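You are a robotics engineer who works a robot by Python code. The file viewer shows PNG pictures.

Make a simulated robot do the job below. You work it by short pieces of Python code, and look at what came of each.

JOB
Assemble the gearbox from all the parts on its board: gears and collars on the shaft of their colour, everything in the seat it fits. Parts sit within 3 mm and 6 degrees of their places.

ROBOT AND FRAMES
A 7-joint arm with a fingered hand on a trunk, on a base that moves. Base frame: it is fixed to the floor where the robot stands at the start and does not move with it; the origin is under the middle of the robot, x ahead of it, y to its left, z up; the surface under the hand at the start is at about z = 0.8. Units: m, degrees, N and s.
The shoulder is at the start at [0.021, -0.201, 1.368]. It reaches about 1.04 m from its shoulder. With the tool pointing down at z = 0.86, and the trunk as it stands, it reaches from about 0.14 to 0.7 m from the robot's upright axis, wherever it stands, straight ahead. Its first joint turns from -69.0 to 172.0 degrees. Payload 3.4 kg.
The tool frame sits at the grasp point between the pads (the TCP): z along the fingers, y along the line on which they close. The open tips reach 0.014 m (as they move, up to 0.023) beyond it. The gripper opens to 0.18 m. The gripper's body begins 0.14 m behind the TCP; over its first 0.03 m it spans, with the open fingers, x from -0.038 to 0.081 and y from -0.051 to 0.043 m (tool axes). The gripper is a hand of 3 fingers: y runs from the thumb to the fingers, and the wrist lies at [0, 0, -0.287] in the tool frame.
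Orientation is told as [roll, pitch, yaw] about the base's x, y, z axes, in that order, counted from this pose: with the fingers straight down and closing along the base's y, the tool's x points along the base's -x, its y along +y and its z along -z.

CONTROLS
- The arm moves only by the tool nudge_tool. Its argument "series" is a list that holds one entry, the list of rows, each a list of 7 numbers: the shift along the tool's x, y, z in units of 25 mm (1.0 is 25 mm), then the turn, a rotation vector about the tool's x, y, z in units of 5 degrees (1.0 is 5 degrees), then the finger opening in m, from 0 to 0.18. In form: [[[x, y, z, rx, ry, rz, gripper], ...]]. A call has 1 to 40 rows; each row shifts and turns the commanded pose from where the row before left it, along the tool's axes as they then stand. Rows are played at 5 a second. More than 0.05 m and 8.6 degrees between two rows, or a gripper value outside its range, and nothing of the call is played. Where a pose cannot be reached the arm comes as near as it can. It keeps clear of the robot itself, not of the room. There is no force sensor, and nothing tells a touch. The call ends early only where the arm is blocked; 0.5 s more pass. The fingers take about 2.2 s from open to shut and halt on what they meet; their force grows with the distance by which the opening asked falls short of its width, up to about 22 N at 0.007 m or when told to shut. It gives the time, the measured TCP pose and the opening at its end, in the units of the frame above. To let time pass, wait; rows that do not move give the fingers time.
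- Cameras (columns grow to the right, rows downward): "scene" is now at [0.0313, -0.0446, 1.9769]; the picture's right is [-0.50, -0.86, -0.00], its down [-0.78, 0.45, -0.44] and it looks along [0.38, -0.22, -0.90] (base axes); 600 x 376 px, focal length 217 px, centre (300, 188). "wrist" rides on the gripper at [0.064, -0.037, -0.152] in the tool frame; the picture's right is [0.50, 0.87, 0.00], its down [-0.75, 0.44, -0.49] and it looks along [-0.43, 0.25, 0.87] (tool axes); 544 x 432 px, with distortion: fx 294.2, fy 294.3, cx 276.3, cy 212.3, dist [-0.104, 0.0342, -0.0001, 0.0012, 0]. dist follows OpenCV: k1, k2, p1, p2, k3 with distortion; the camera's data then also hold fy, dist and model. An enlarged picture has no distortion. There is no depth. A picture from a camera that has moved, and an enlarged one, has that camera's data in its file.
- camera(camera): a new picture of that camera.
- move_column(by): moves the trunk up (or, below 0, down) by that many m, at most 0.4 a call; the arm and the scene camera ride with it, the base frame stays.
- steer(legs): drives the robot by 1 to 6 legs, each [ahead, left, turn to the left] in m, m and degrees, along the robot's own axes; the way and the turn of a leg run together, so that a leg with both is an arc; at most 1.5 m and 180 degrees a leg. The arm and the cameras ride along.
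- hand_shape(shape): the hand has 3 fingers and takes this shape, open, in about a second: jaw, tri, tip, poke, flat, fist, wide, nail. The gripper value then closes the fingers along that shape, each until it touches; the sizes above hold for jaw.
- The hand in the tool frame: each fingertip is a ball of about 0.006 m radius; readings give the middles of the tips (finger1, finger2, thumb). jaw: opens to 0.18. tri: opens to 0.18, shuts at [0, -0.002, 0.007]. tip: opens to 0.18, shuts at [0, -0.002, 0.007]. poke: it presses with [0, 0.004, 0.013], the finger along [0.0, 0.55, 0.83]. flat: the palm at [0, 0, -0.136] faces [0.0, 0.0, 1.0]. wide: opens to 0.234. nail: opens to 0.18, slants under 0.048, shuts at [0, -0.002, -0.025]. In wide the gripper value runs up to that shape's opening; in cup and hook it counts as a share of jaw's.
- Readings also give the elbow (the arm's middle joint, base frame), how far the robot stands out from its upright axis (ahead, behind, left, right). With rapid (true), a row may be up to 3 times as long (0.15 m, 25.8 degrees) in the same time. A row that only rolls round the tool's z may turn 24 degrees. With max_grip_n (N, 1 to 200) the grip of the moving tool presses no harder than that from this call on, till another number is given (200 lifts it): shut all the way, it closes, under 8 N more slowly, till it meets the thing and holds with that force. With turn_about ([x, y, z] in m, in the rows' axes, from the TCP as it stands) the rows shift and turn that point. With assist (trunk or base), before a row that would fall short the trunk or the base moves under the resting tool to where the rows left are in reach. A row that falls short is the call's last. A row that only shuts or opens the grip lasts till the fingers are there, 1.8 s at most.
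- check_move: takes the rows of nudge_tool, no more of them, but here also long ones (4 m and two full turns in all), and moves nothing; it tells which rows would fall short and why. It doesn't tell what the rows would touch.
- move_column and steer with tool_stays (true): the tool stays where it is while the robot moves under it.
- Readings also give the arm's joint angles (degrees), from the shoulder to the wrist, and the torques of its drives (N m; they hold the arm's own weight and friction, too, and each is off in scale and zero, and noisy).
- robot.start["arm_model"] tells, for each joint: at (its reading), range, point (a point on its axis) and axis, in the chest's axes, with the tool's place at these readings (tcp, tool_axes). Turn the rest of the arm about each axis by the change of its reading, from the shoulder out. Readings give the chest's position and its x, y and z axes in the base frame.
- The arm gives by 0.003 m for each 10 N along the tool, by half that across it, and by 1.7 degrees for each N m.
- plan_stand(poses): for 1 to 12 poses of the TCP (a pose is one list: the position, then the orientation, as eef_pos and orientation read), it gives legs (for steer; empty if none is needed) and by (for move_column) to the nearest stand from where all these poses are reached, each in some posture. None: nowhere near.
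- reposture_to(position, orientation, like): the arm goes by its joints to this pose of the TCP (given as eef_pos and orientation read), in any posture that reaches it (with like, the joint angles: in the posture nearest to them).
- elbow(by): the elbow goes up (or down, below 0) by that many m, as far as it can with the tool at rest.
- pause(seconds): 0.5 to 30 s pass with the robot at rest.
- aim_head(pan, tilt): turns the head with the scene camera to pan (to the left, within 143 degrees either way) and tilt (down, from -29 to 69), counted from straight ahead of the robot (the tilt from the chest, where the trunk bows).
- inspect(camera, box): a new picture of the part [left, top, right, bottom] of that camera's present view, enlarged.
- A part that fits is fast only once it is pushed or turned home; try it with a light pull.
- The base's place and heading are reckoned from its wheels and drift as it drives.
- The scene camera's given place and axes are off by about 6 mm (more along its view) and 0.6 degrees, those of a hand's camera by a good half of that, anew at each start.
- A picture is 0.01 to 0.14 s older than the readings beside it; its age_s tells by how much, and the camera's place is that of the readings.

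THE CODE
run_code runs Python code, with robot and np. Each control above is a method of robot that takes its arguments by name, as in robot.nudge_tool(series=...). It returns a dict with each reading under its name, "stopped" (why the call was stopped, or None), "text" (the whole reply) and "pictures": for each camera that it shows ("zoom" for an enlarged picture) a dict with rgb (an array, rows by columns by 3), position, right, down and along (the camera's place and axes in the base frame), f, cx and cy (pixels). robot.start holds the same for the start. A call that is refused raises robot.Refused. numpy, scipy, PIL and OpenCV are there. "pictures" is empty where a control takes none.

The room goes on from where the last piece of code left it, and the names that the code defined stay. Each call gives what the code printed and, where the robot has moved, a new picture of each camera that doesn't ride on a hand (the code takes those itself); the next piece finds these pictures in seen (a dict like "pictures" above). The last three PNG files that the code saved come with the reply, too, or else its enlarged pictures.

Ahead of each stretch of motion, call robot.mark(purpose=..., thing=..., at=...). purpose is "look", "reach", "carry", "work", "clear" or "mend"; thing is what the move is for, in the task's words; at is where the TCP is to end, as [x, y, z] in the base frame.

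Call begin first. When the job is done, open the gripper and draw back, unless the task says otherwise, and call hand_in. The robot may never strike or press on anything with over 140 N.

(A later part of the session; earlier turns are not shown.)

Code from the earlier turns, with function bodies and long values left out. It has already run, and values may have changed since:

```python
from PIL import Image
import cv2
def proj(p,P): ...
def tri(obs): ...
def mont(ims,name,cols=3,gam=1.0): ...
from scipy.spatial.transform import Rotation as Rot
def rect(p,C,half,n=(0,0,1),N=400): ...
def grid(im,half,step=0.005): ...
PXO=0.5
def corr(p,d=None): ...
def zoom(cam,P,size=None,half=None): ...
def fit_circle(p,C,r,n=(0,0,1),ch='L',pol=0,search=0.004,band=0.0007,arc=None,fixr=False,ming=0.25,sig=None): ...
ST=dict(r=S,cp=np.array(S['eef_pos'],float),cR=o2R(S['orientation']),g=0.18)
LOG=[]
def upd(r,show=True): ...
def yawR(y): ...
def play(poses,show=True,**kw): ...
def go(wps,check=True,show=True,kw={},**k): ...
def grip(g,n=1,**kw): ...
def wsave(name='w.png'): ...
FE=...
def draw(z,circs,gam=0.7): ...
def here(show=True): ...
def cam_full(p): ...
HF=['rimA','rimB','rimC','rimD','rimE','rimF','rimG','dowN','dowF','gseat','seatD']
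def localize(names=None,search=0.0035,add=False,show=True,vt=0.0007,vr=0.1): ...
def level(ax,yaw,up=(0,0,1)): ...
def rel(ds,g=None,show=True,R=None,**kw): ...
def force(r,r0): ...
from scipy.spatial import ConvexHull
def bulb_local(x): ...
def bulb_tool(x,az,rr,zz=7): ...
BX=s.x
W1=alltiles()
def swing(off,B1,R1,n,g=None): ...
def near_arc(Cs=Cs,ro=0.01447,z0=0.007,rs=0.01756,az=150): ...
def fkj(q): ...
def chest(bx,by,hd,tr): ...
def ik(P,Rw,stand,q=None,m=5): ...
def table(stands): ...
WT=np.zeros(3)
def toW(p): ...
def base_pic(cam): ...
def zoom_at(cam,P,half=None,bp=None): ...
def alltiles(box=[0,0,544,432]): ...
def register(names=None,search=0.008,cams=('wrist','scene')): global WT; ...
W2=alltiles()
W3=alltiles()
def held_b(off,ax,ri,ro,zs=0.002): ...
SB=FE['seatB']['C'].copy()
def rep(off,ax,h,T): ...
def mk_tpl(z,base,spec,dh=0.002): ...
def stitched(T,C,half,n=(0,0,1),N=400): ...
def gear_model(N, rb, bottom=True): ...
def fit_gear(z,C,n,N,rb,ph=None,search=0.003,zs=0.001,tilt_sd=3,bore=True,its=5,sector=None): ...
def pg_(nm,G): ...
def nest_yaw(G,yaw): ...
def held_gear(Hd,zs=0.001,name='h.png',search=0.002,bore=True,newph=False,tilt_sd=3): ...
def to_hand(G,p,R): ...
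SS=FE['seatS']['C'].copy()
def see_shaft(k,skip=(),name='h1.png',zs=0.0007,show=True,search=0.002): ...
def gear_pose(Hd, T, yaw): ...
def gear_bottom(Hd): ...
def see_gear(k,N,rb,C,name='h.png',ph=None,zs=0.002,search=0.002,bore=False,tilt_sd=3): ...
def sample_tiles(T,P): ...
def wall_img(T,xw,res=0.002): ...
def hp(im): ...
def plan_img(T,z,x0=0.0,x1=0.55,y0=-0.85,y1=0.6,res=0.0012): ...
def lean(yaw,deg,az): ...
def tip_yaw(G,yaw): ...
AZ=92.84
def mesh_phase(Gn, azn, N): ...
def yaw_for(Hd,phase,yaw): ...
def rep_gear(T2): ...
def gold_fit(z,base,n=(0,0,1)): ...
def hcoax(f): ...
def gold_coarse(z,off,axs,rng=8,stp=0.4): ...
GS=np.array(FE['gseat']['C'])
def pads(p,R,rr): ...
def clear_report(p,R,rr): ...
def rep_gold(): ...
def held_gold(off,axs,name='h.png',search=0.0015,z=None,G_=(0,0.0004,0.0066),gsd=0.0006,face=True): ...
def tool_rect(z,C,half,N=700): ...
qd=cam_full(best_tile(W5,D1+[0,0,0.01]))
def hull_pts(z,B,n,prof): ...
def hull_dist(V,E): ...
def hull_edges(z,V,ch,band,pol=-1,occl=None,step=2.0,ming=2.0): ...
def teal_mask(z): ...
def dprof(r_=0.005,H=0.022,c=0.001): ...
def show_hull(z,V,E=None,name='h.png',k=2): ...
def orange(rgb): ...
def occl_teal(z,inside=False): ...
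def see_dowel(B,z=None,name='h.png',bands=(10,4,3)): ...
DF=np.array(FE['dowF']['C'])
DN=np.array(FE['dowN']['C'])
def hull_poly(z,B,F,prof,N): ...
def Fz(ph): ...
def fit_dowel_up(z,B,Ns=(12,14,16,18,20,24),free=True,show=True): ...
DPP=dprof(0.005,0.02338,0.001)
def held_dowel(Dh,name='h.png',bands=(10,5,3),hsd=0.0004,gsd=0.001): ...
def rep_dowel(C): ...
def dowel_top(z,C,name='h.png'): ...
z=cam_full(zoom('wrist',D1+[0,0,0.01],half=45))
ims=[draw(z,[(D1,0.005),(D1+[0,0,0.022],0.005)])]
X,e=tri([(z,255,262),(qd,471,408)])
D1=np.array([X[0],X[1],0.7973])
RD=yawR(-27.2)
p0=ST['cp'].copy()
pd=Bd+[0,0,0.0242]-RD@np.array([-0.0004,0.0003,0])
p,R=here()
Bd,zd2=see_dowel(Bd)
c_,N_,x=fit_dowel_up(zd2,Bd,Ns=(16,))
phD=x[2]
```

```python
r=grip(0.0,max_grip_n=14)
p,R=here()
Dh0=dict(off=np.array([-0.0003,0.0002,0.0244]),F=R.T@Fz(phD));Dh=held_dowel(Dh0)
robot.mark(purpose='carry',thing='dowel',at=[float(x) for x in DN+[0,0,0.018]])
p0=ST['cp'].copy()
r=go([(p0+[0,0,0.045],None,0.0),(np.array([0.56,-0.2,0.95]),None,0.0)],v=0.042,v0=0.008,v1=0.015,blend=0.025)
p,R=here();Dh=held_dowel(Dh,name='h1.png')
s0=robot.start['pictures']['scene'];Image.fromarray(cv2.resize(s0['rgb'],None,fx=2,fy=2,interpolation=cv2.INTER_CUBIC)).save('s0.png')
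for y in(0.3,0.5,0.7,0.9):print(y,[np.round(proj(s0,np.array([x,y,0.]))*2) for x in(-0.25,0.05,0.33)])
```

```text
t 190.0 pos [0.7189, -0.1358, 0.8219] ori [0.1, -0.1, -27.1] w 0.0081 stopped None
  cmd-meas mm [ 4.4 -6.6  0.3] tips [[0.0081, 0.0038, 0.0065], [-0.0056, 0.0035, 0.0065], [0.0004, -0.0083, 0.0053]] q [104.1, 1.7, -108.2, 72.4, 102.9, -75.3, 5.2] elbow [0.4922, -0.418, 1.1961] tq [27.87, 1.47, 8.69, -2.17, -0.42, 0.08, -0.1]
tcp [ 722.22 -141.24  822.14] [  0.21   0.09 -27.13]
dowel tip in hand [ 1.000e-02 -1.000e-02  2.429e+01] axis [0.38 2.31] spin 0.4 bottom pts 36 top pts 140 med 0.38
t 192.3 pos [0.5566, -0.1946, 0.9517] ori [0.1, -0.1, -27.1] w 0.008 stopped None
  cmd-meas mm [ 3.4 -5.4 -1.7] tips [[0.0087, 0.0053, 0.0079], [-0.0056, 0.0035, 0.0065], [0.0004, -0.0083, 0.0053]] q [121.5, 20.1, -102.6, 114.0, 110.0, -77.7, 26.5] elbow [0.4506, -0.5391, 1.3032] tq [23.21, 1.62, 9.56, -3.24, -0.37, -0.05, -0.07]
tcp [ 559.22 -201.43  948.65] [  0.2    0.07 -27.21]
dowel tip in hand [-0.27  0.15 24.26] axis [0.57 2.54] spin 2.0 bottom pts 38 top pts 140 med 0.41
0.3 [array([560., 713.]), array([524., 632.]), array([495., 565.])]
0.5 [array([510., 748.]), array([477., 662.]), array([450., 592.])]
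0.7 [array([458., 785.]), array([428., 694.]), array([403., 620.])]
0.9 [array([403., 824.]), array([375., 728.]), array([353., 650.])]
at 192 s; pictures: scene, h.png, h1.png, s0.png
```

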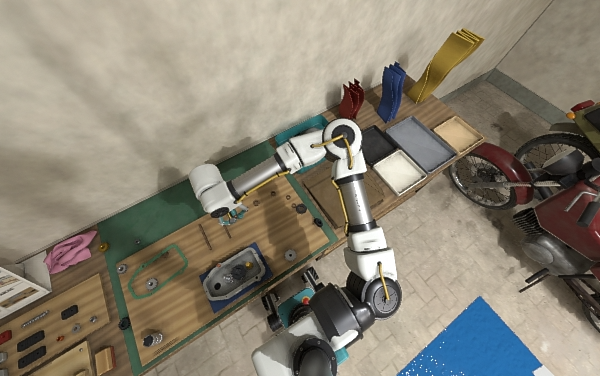

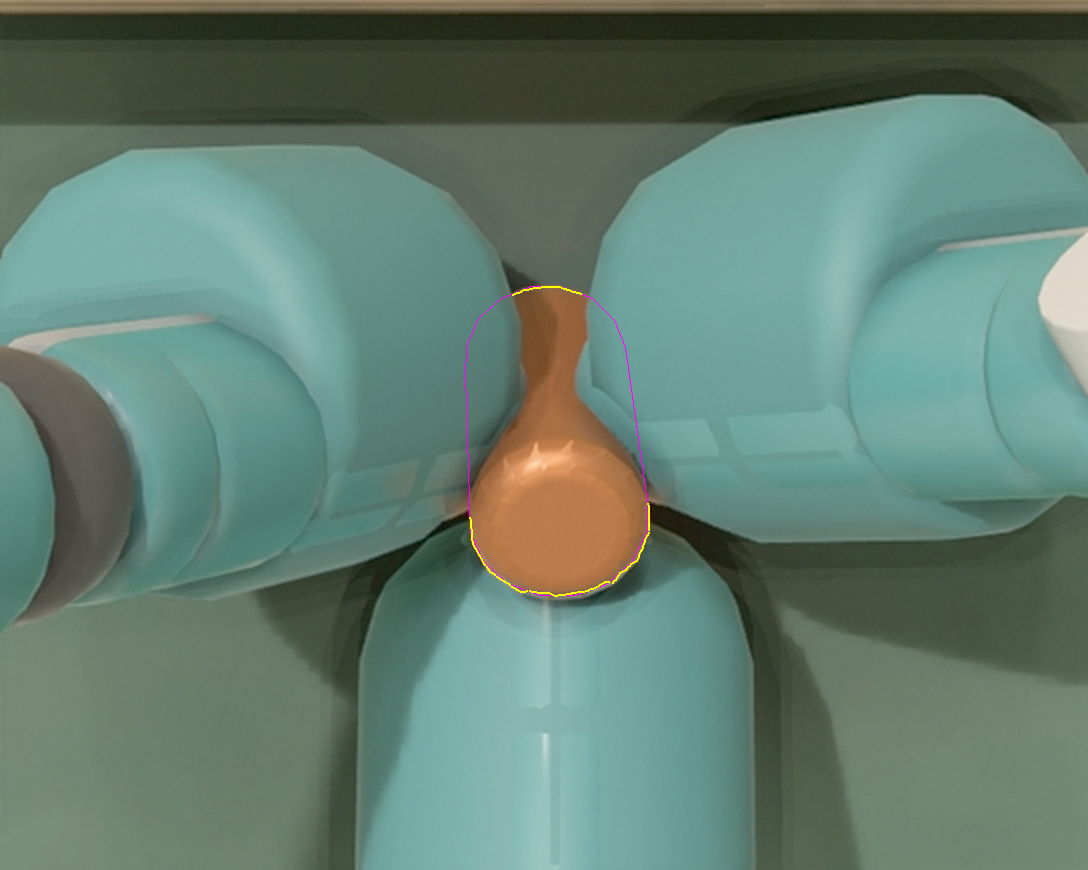

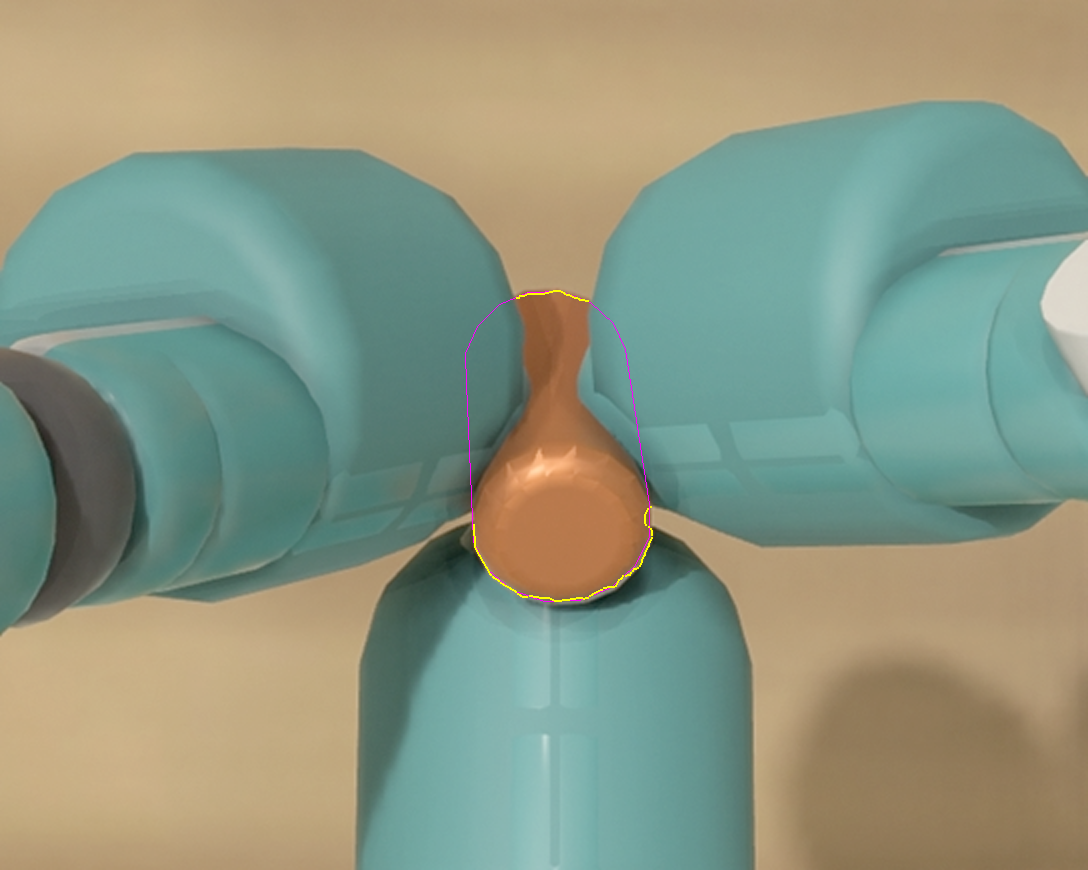

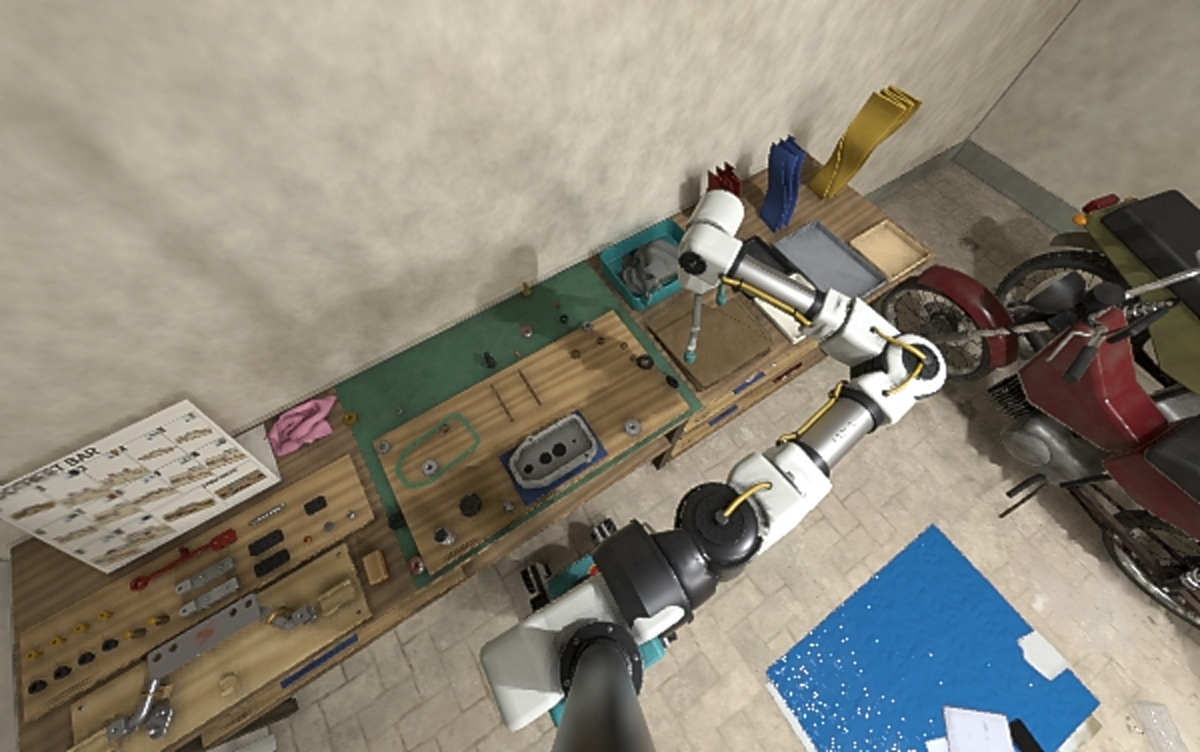

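```python
r=robot.steer(legs=[[-0.027,0.639,0]],tool_stays=True);upd(r)
print(r['text'][-900:])
p,R=here();w=wsave()
```

```text
t 205.6 pos [0.5589, -0.1963, 0.9502] ori [0.4, -0.3, -27.0] w 0.008 stopped None
  cmd-meas mm [ 0.3 -5.1 -1.5] tips [[0.0074, 0.0049, 0.0058], [-0.0056, 0.0035, 0.0065], [0.0006, -0.0085, 0.0065]] q [125.2, 77.4, -111.2, 90.7, 95.8, -96.4, -50.3] elbow [0.1872, -0.1694, 1.1937] tq [15.1, -9.44, 10.06, -0.65, -0.51, 0.15, -0.1]
t: 205.6
eef_pos: [0.5589, -0.1963, 0.9502]
orientation: [0.4, -0.3, -27.0]
width: 0.008
shape: jaw
fingertips: [[0.0074, 0.0049, 0.0058], [-0.0056, 0.0035, 0.0065], [0.0006, -0.0085, 0.0065]]
joint angles: [125.2, 77.4, -111.2, 90.7, 95.8, -96.4, -50.3]
joint torques: [15.1, -9.44, 10.06, -0.65, -0.51, 0.15, -0.1]
elbow: [0.1872, -0.1694, 1.1937]
trunk travel left (down, up): [-0.26, 0.282]
robot x, y, heading: [0.0301, 0.3987, 0.0]
stands out: [0.591, 0.283, 0.253, 0.661]
chest position: [0.0643, 0.3909, 1.154]
chest axes: [[0.9934, 0.0065, -0.1145], [-0.0058, 1.0, 0.0063], [0.1146, -0.0056, 0.9934]]
head pan, tilt: [-30.2, 63.8]
tcp [ 563.04 -203.11  948.26] [  0.17  -0.22 -26.94]
at 206 s; pictures: scene, w.png
```

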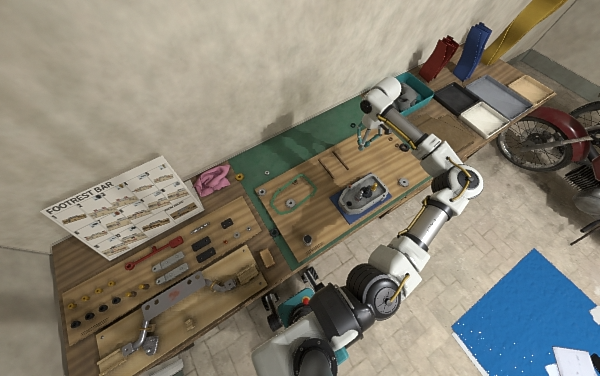

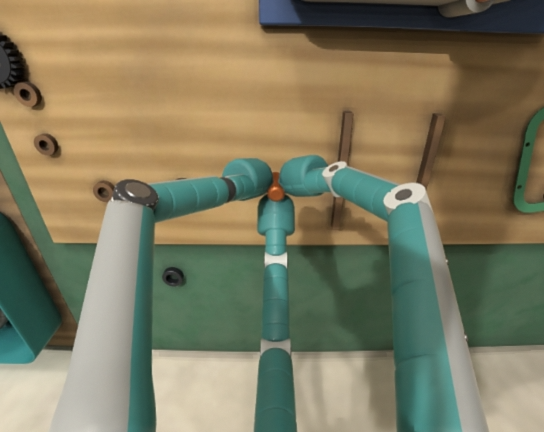

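```python
WT0=WT.copy()
bp=corr(dict(base_pic('scene'),cam='scene'))
z=zoom('scene',[0.385,-0.095,0.86],half=50)
Image.fromarray(cv2.resize(draw(z,[(FE[k]['C'],FE[k]['r']) for k in HF]),None,fx=2,fy=2,interpolation=cv2.INTER_CUBIC)).save('h.png')
z2=zoom('wrist',FE['ring1']['C']+np.array([0,-0.05,0]),half=70)
Image.fromarray(draw(z2,[(FE[k]['C'],FE[k]['r']) for k in('ring1','ring2')]+[([0.7677,-0.3277,0.8093],0.0087)])).save('h1.png')
```

```text
at 206 s; pictures: h.png, h1.png
```

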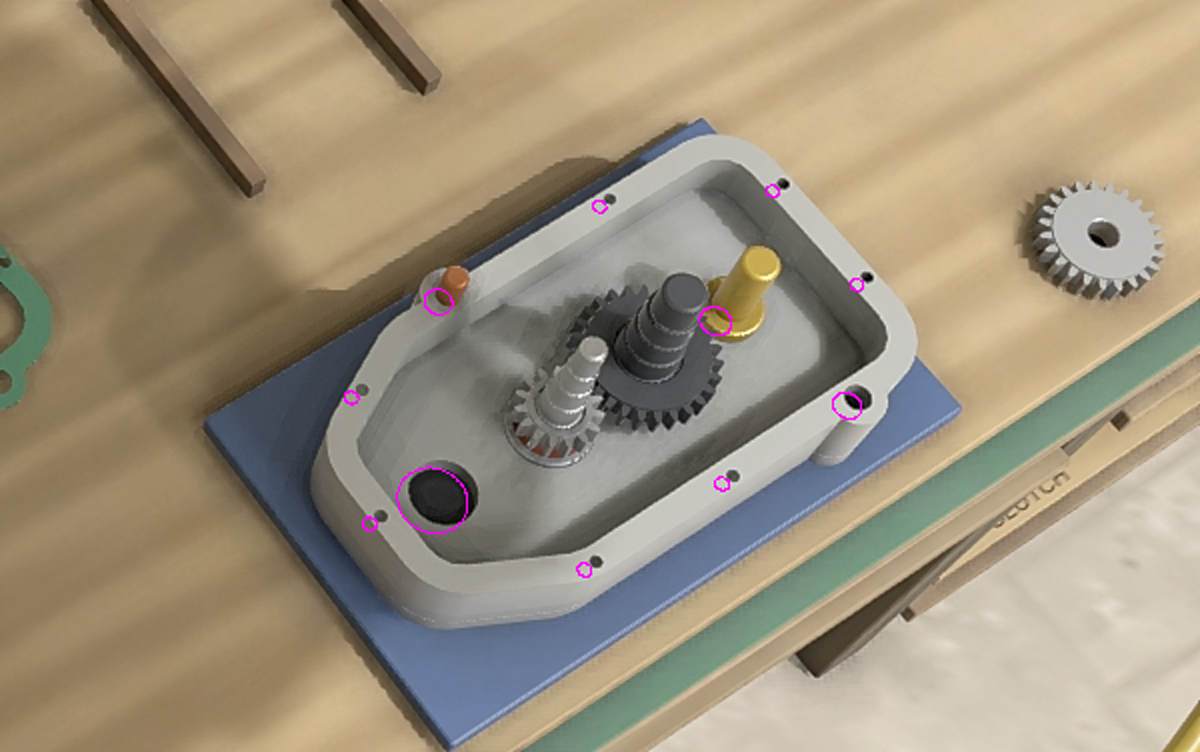

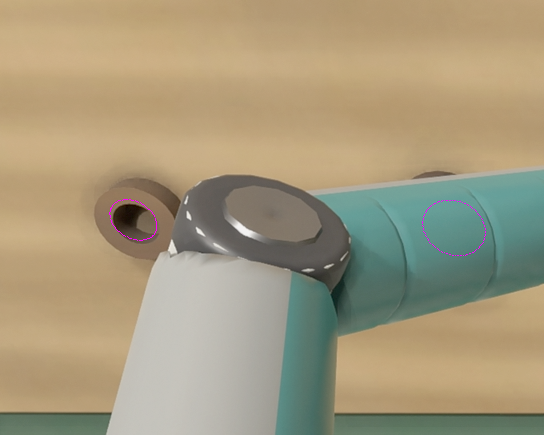

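```python
HF=['rimA','rimB','rimC','rimD','rimE','rimF','rimG','dowN','seatD']
Rg=level(Dh['F'][:,2],-27);Rg=yawR(-27)@Rot.from_rotvec(0.7*Rot.from_matrix(yawR(-27).T@Rg).as_rotvec()).as_matrix();pg=DN-Rg@Dh['off']
r=go([(np.array([0.345,-0.172,0.945]),Rg,0.0),(pg+[0,0,0.014],Rg,0.0)],v=0.042,v0=0.012,v1=0.006,blend=0.025)
register(HF,search=0.007,cams=('wrist',));p,R=localize();REF=LOG[-1]
Dh=held_dowel(Dh,name='h1.png');B=rep_dowel(DN);w=wsave()
z=cam_full(zoom('wrist',DN,size=0.02));d=z['position']-DN;az=np.degrees(np.arctan2(d[1],d[0]))
f=fit_circle(z,DN,0.00534,pol=1,search=0,arc=[az-32,az+32],band=0.0007,fixr=True);print('hole seen',np.round((f['C']-DN)*1000,2),f['frac'])
```

```text
t 207.9 pos [0.3246, -0.1609, 0.9003] ori [1.8, 0.6, -27.0] w 0.008 stopped None
  cmd-meas mm [ 4.2 -6.8 -0.5] tips [[0.0074, 0.0049, 0.0058], [-0.0056, 0.0035, 0.0065], [0.0006, -0.0085, 0.0065]] q [113.6, 114.2, -95.0, 130.1, 92.9, -102.0, -45.9] elbow [-0.0399, -0.1674, 1.113] tq [1.63, -4.81, 8.74, 0.71, -0.51, 0.15, -0.09]
wrist rimA [ 2.3 -6.5]; wrist rimB [ 2.1 -6.5]; wrist rimC [ 2.3 -6.2]; wrist rimE [ 1.8 -6. ]; wrist rimF [ 1.9 -5.8]; 
shift [-2.1  6.2] -0.06 res 0.9
loc {'rimA': 0.2, 'rimB': 0.1, 'rimC': 0.1, 'rimE': 0.2, 'rimF': 0.1} dv [-0.1  0.1  0.9] [0.02 0.05 0.  ] 
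 tcp [ 327.32 -161.04  900.35] [  1.76   0.56 -27.04]
dowel tip in hand [-0.13 -0.03 24.14] axis [-0.67  1.71] spin 0.5 bottom pts 37 top pts 140 med 0.24
tip - hole [-1.72  6.63 14.66] tilt [ 1.07 -0.61]
hole seen [-2.33 -2.73  0.  ] 0.34375
at 208 s; pictures: scene, h1.png, w.png
```

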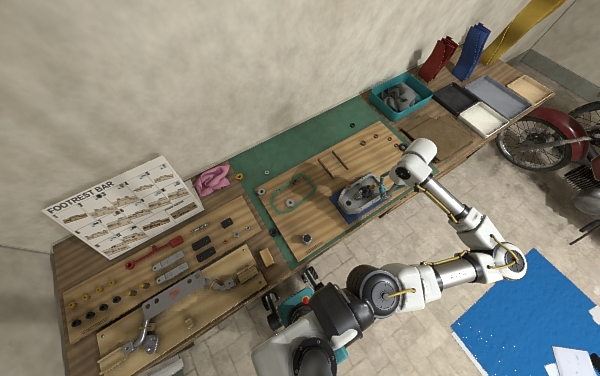

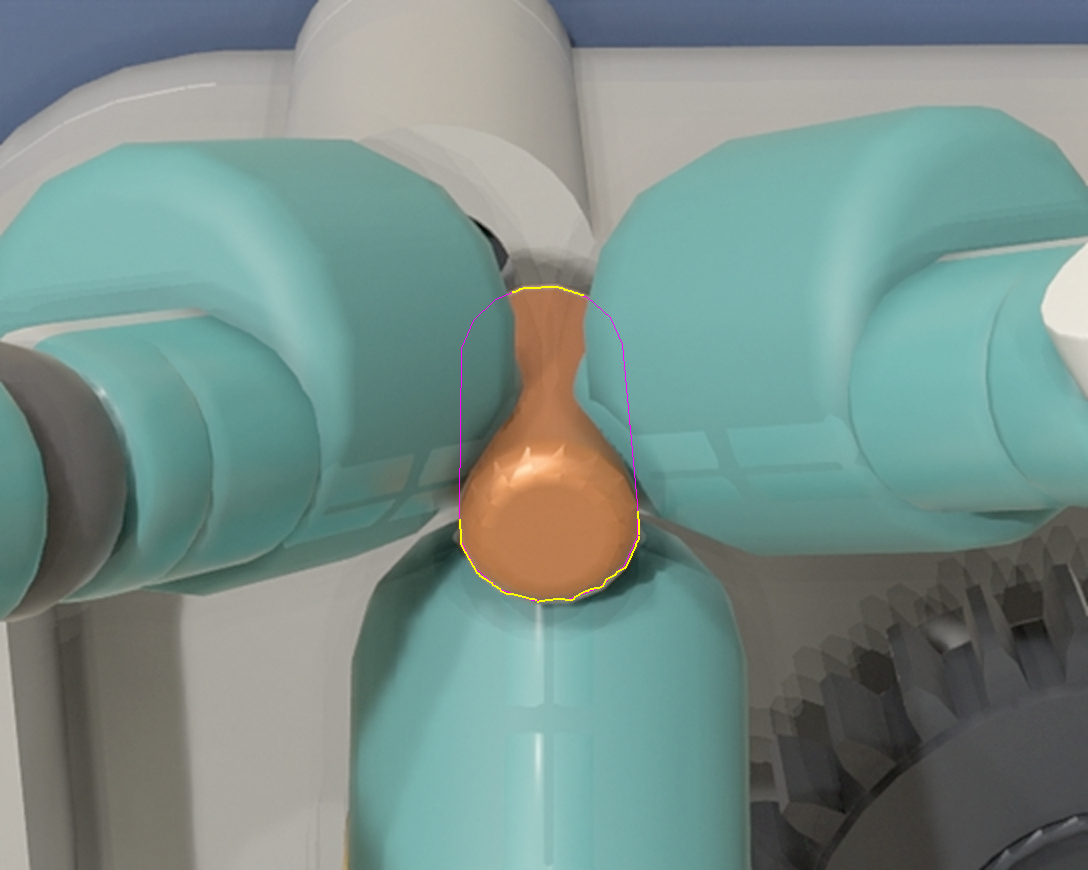

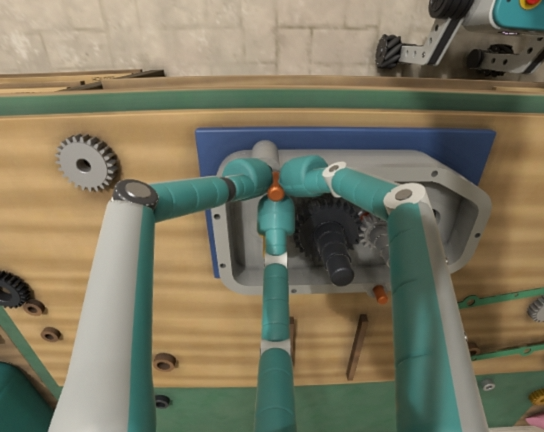

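```python
Rg=level(Dh['F'][:,2],ST['cR']);Rg=ST['cR']@Rot.from_rotvec(0.5*Rot.from_matrix(ST['cR'].T@Rg).as_rotvec()).as_matrix();pg=DN-Rg@Dh['off']
r=go([(pg+[0,0,0.008],Rg,0.0),(pg+[0,0,0.0025],Rg,0.0)],v=0.006,v0=0.005,v1=0.003,blend=0.003,show=False)
p,R=localize();B=rep_dowel(DN);print(force(LOG[-1],REF));REF=LOG[-1]
z=cam_full(zoom('wrist',DN+[0,0,0.01],size=0.02));Image.fromarray(cv2.resize(draw(z,[(DN,0.00534)]),None,fx=1.5,fy=1.5,interpolation=cv2.INTER_CUBIC)).save('h.png')
d=z['position']-DN;az=np.degrees(np.arctan2(d[1],d[0]))
f=fit_circle(z,DN,0.00534,pol=1,search=0,arc=[az-22,az+22],band=0.0007,fixr=True);print('hole seen',np.round((f['C']-DN)*1000,2),f['frac'])
```

```text
loc {'rimA': 0.3, 'rimB': 0.1, 'rimC': 0.1, 'rimE': 0.1, 'rimF': 0.2} dv [0.  1.1 0.2] [-0.07  0.07 -0.03] 
 tcp [ 328.76 -168.05  888.31] [  1.75  -0.14 -27.07]
tip - hole [-0.03 -0.52  2.62] tilt [ 0.45 -0.28]
[ 0.8 -0.7 -2.3]
hole seen [-0.04 -0.03  0.  ] 1.0
at 210 s; pictures: scene, h.png
```

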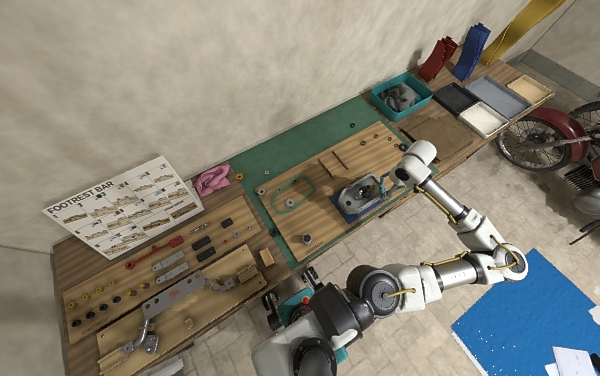

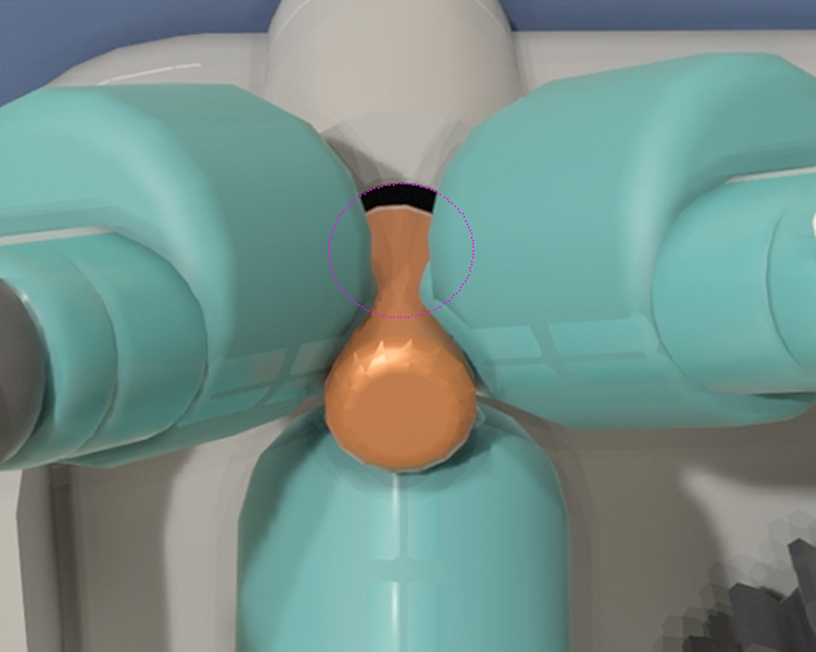

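```python
r=rel([[0,0.45,-1.4],[0,0.5,-2.8],[0,0.5,-4.2],[0,0.5,-5.5]],show=False);cmd=(ST['cp'].copy(),ST['cR'].copy())
p,R=localize();B=rep_dowel(DN);print(force(LOG[-1],REF),np.round((cmd[0]-p)*1000,2))
z=cam_full(zoom('wrist',DN+[0,0,0.01],size=0.02));_=show_hull(z,hull_poly(z,p+R@Dh['off'],R@Dh['F'],DPP,16))
```

```text
loc {'rimA': 0.3, 'rimB': 0.1, 'rimC': 0.2, 'rimE': 0.1, 'rimF': 0.1} dv [-0.3  2.3 -0.3] [ 0.01 -0.01 -0.03] 
 tcp [ 329.21 -167.13  883.49] [  1.76  -0.15 -27.04]
tip - hole [ 0.44  0.4  -2.2 ] tilt [ 0.43 -0.28]
[-0.5  0.4  1.5] [-0.46 -0.41 -0.68]
at 211 s; pictures: scene, h.png
```

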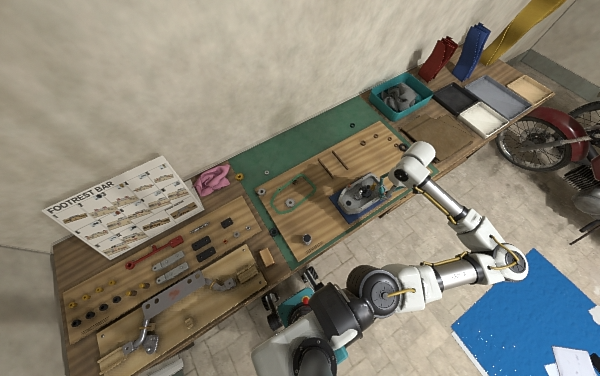

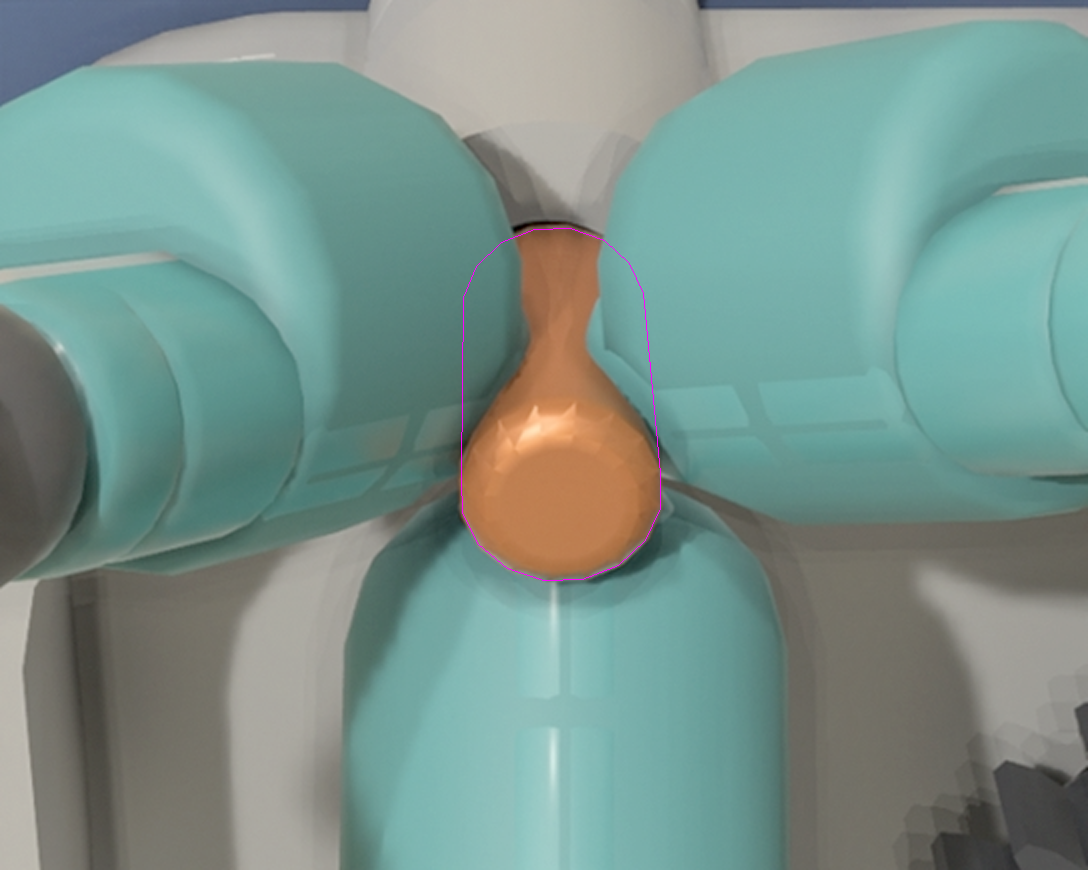

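```python
ST['cp'],ST['cR']=cmd
r=rel([[-0.15,-0.15,-2.2],[-0.25,-0.25,-4.6]],show=False);cmd=(ST['cp'].copy(),ST['cR'].copy())
p,R=localize();B=rep_dowel(DN);print(force(LOG[-1],REF),np.round((cmd[0]-p)*1000,2))
z=cam_full(zoom('wrist',DN+[0,0,0.01],size=0.02));_=show_hull(z,hull_poly(z,p+R@Dh['off'],R@Dh['F'],DPP,16),k=1)
GG=np.array([0.773,0.359,0.8093]);zs_=zoom('scene',GG,half=50)
ims=[grid(rect(zs_,GG,0.07,N=500),0.07,0.01)]+[grid(stitched(T,GG,0.07,N=500),0.07,0.01) for T in(W1,W2,W3)]
mont(ims,'h1.png',cols=2,gam=0.8)
```

```text
loc {'rimA': 0.3, 'rimB': 0.1, 'rimC': 0.1, 'rimE': 0.1, 'rimF': 0.1} dv [-1.3  0.9  1.2] [-0.02 -0.03  0.15] 
 tcp [ 328.5  -167.49  879.7 ] [  1.74  -0.19 -27.07]
tip - hole [-0.27  0.03 -5.99] tilt [ 0.42 -0.25]
[0.  0.6 2.8] [ 0.01 -0.31 -1.49]
at 212 s; pictures: scene, h.png, h1.png
```

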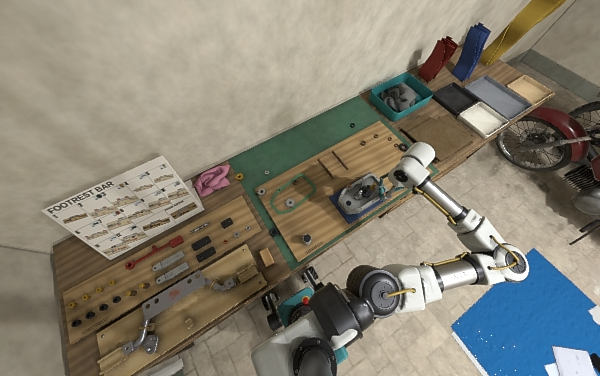

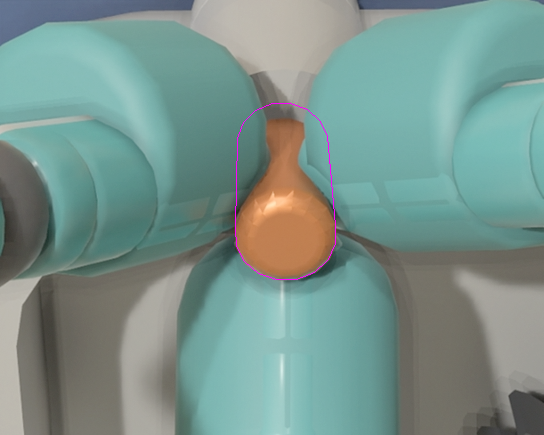

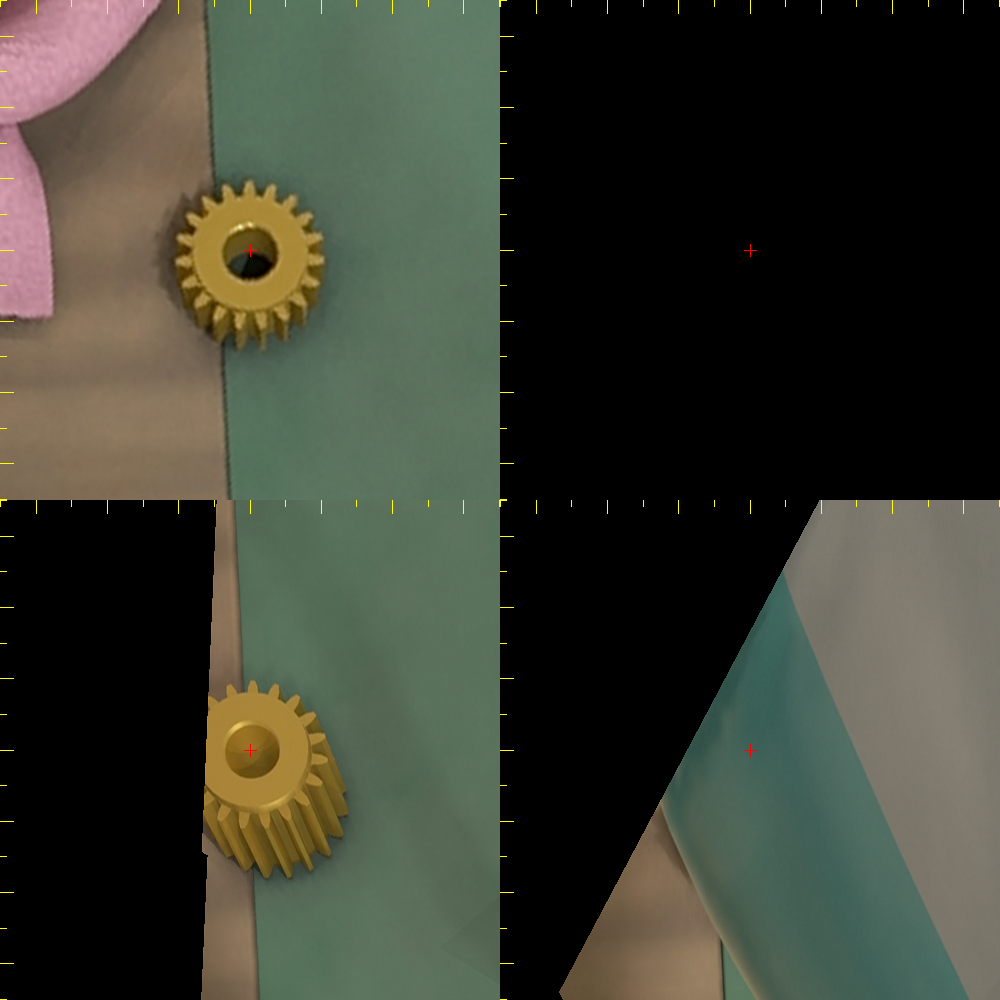

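```python
ST['cp'],ST['cR']=cmd
robot.mark(purpose='clear',thing='dowel',at=[float(x) for x in cmd[0]+[0,0,0.06]])
r=play([(cmd[0]+[0,0,0.0008],cmd[1],0.022)],show=False)
r=go([(cmd[0]+[0,0,0.06],None,0.028)],v=0.025,v0=0.008,v1=0.02,show=False)
p,R=localize()
z=cam_full(zoom('wrist',DN+[0,0,0.008],size=0.02));x=dowel_top(z,DN)
W7=alltiles()
im=grid(stitched(W7,[GS[0],GS[1],0.86156],0.075,N=900),0.075,0.005);Image.fromarray((255*(im/255.)**.7).astype(np.uint8)).save('h1.png')
```

```text
loc {'rimA': 0.2, 'rimB': 0.3, 'rimC': 0.2, 'rimE': 0.1, 'rimF': 0.1} dv [ 0.7 -0.5  1.7] [-0.02  0.03  0.01] 
 tcp [ 327.68 -167.86  938.71] [  1.73  -0.14 -27.05]
dowel foot - hole mouth [ 0.01  0.01 -8.56]
at 214 s; pictures: scene, h.png, h1.png
```

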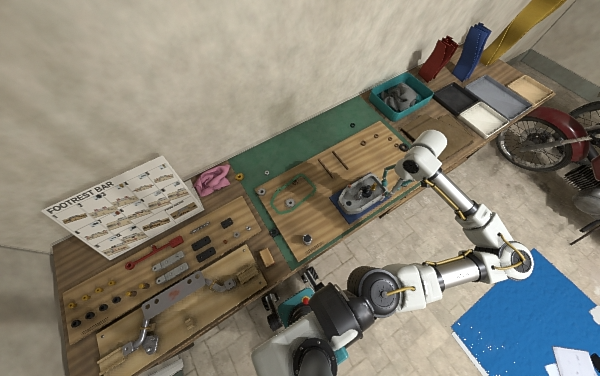

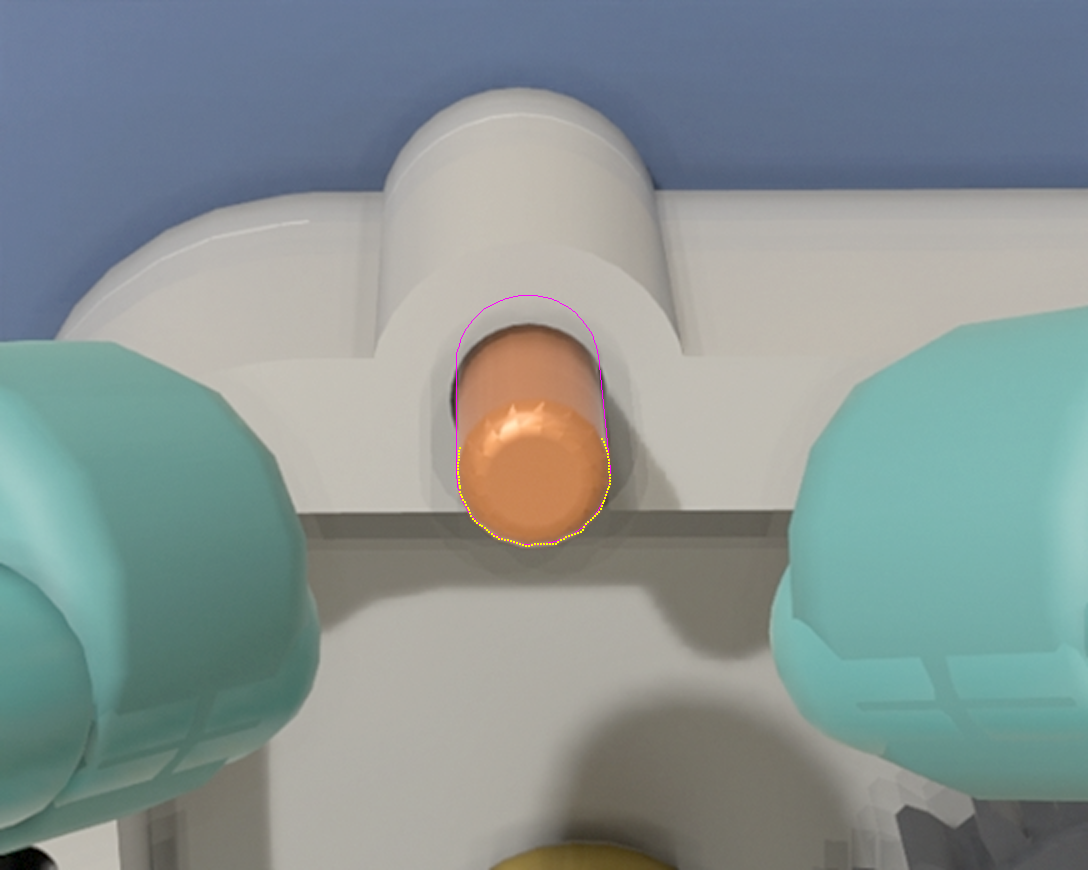

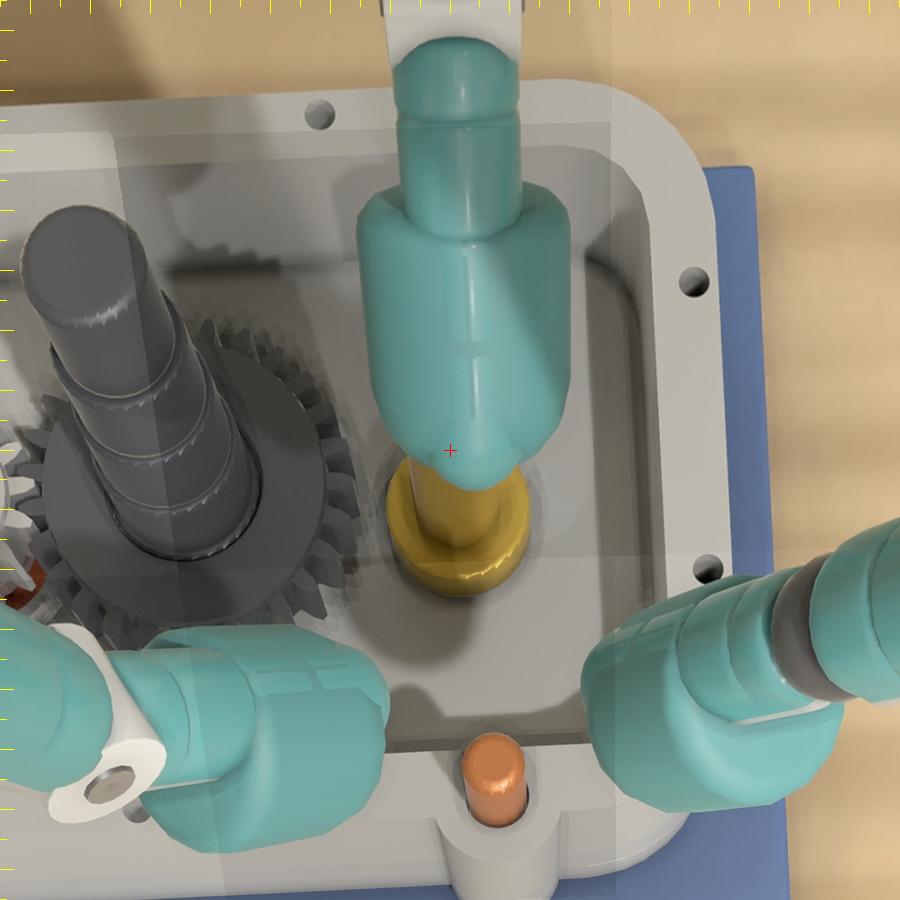

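```python
p,R=ST['cp'],ST['cR'];tips=np.array(LOG[-1]['fingertips']);print(tips)
z=zoom('scene',p,half=25);K=2
im=cv2.resize((255*(z['rgb']/255.)**.7).astype(np.uint8),None,fx=K,fy=K,interpolation=cv2.INTER_CUBIC);im0=im.copy()
f=fit_circle(z,FE['rimD']['C'],0.00255,pol=1,search=0.004);sh=f['C']-FE['rimD']['C'];print(sh)
for P in pads(p,R,20.3):
    uv=proj(z,P+sh)-PXO;V=uv[ConvexHull(uv).vertices];cv2.polylines(im,[np.round((V+.5)*K).astype(np.int32)],True,(255,0,255),1)
mont([im0[150:650,300:900],im[150:650,300:900]],'h.png',cols=2)
zw=cam_full(zoom('wrist',p+R@[0,0,0.005],size=0.05));im=cv2.resize((255*(zw['rgb']/255.)**.7).astype(np.uint8),None,fx=K,fy=K,interpolation=cv2.INTER_CUBIC)
for P in pads(p,R,20.3):
    uv=proj(zw,P)-PXO;V=uv[ConvexHull(uv).vertices];cv2.polylines(im,[np.round((V+.5)*K).astype(np.int32)],True,(255,0,255),1)
Image.fromarray(im).save('h1.png')
```

```text
[[ 0.0181  0.0102  0.0065]
 [-0.0187  0.0098  0.0063]
 [ 0.     -0.0195  0.0074]]
[-0.00157244  0.00082512  0.        ]
at 214 s; pictures: h.png, h1.png
```

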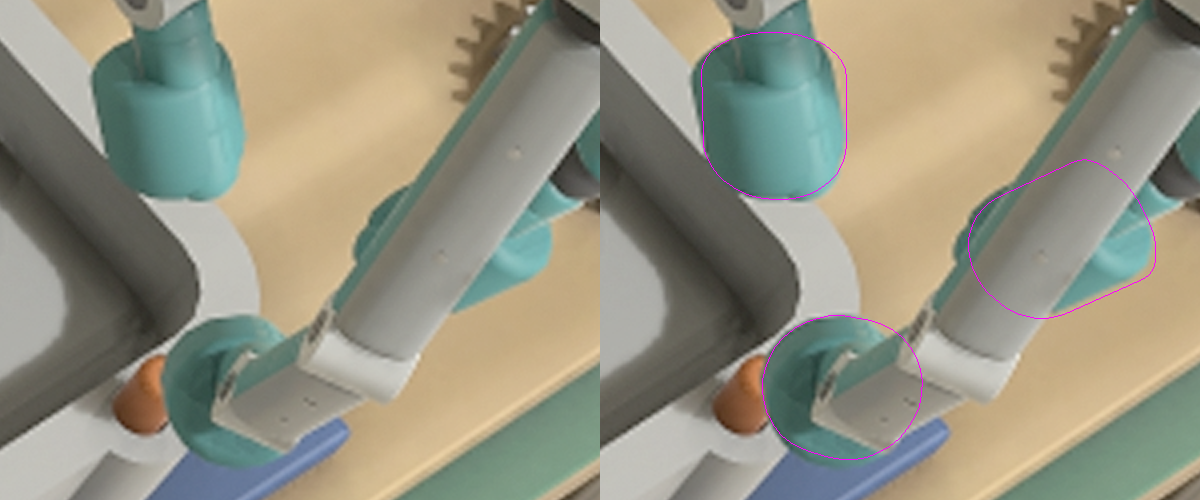

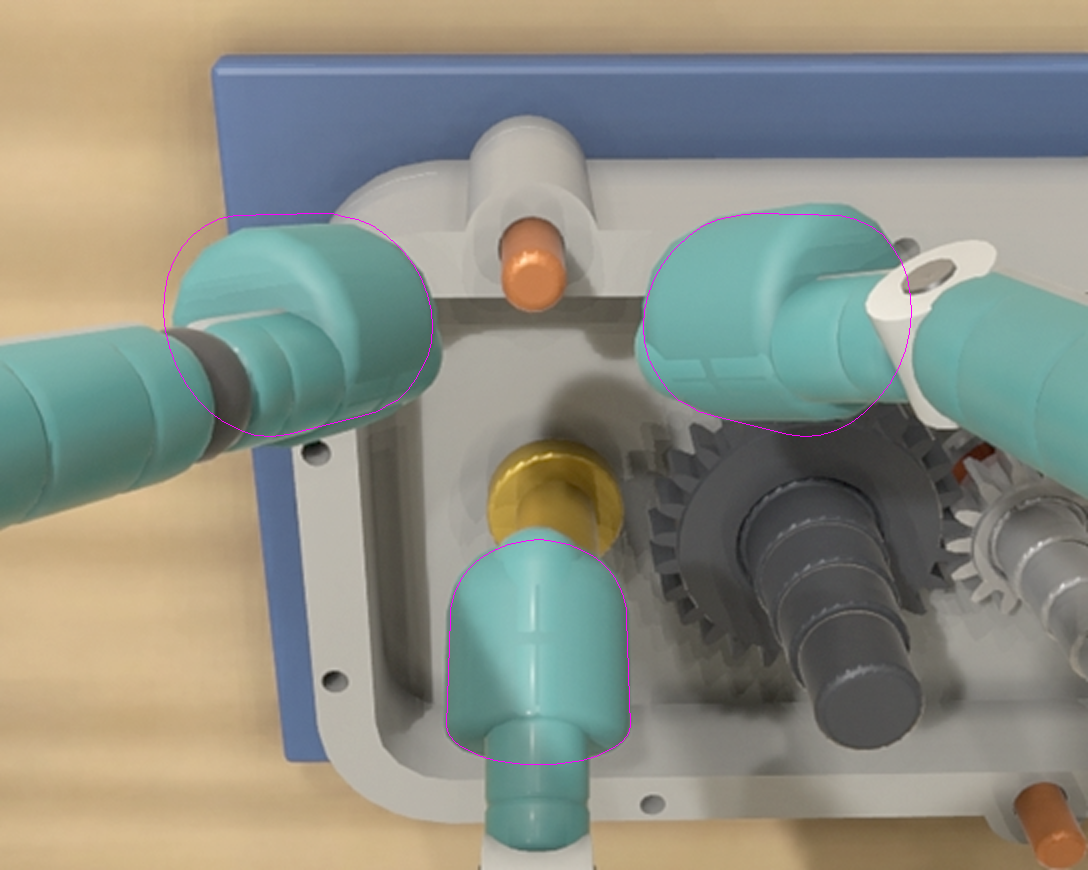

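```python
uH=np.array([np.cos(np.radians(AZ)),np.sin(np.radians(AZ))]);wH=np.array([uH[1],-uH[0]])
def bulb_dense(az,rr,sc):
    L=bulb_local(BX).copy();L[:,2]=np.where(L[:,2]>0,L[:,2]*sc,L[:,2]);L=L.reshape(-1,36,3)
    L=np.concatenate([L[:-1]*(1-t)+L[1:]*t for t in np.arange(0,1,0.2)]+[L[-1:]]).reshape(-1,3)+[rr,0,7];a=np.radians(az)
    return np.stack([L[:,0]*np.cos(a)-L[:,1]*np.sin(a),L[:,0]*np.sin(a)+L[:,1]*np.cos(a),L[:,2]],1)*0.001
def hmap(P,obs):
    # height of what lies under each point
    d=(P[:,:2]-GS[:2])*1000;s=d@uH;t=np.abs(d@wH);h=np.full(len(P),SB[2])
    out=(s<-34.7)|(t>51)|((s<-20.7)&(t>37)&(np.hypot(s+20.7,t-37)>14));h[out]=0.86156
    for C,r_,top in obs: k=np.linalg.norm(P[:,:2]-np.array(C)[:2],axis=1)<r_;h[k]=np.maximum(h[k],top)
    return h
fl=SB[2]
OB=[(SB,0.0288,fl+0.0186),(SB,0.0119,fl+0.0306),(SB,0.011,fl+0.0426),(SB,0.010,fl+0.0546),(SB,0.0085,0.908),(DN,0.005,0.876),(DF,0.005,0.876),(SS,0.0168,fl+0.0188),(SS,0.008,fl+0.0306),(SS,0.007,fl+0.0426),(SS,0.006,fl+0.0546),(SS,0.005,0.908)]
def lowest_tcp(C,yaw,rr,obs,sc=1.0):
    o=[]
    for az in(30,150,-90):
        P=bulb_dense(az,rr,sc)@yawR(yaw).T+[C[0],C[1],0];o.append((hmap(P,obs)-P[:,2]).max())
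    return np.array(o)
for yw in range(-42,48,5):
    print(yw,[np.round((lowest_tcp(GS,yw,rr,OB,sc)-0.0046-0.012-fl-0.0186)*1000,1).tolist() for rr,sc in((24.5,1),(24.5,0.72),(28,0.72))])
```

```text
-42 [[52.4, -15.4, -1.5], [49.6, -19.0, -2.8], [50.6, -8.7, 2.3]]
-37 [[48.9, -15.4, 4.2], [47.0, -19.0, 1.8], [49.0, -6.5, 4.0]]
-32 [[32.8, -15.4, 6.4], [32.8, -19.0, 3.4], [40.1, -6.5, 4.6]]
-27 [[3.2, -15.4, 7.5], [-0.4, -19.0, 4.2], [2.8, -6.5, 4.9]]
-22 [[3.2, -15.4, 8.0], [-0.4, -19.0, 4.6], [-0.4, -6.5, 5.0]]
-17 [[3.2, -15.4, 8.3], [-0.4, -19.0, 4.8], [-0.4, -6.6, 5.0]]
-12 [[2.6, -15.4, 8.5], [-0.8, -19.0, 4.9], [-1.1, -8.7, 5.0]]
-7 [[1.2, -15.4, 8.6], [-1.8, -19.0, 5.0], [-2.1, -19.0, 5.0]]
-2 [[-1.4, -15.4, 8.6], [-3.7, -19.0, 5.0], [-4.4, -19.0, 5.0]]
3 [[-15.4, -15.4, 8.6], [-19.0, -19.0, 5.0], [-19.0, -19.0, 5.0]]
8 [[-15.4, -1.2, 8.6], [-19.0, -3.6, 5.0], [-19.0, -4.4, 5.0]]
13 [[-15.4, 1.3, 8.6], [-19.0, -1.8, 5.0], [-19.0, -2.1, 5.0]]
18 [[-15.4, 2.7, 8.5], [-19.0, -0.8, 4.9], [-8.7, -1.1, 5.0]]
23 [[-15.4, 3.2, 8.3], [-19.0, -0.4, 4.8], [-6.5, -0.4, 5.0]]
28 [[-15.4, 3.2, 8.0], [-19.0, -0.4, 4.6], [-6.5, -0.4, 5.0]]
33 [[-15.4, 3.2, 7.4], [-19.0, -0.4, 4.1], [-6.5, 2.8, 4.9]]
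38 [[-15.4, 35.4, 6.2], [-19.0, 35.2, 3.3], [5.8, 40.1, 4.5]]
43 [[-15.4, 48.9, 3.9], [-19.0, 47.0, 1.6], [-6.6, 49.0, 3.8]]
at 214 s; pictures: none, as the robot has not moved
```

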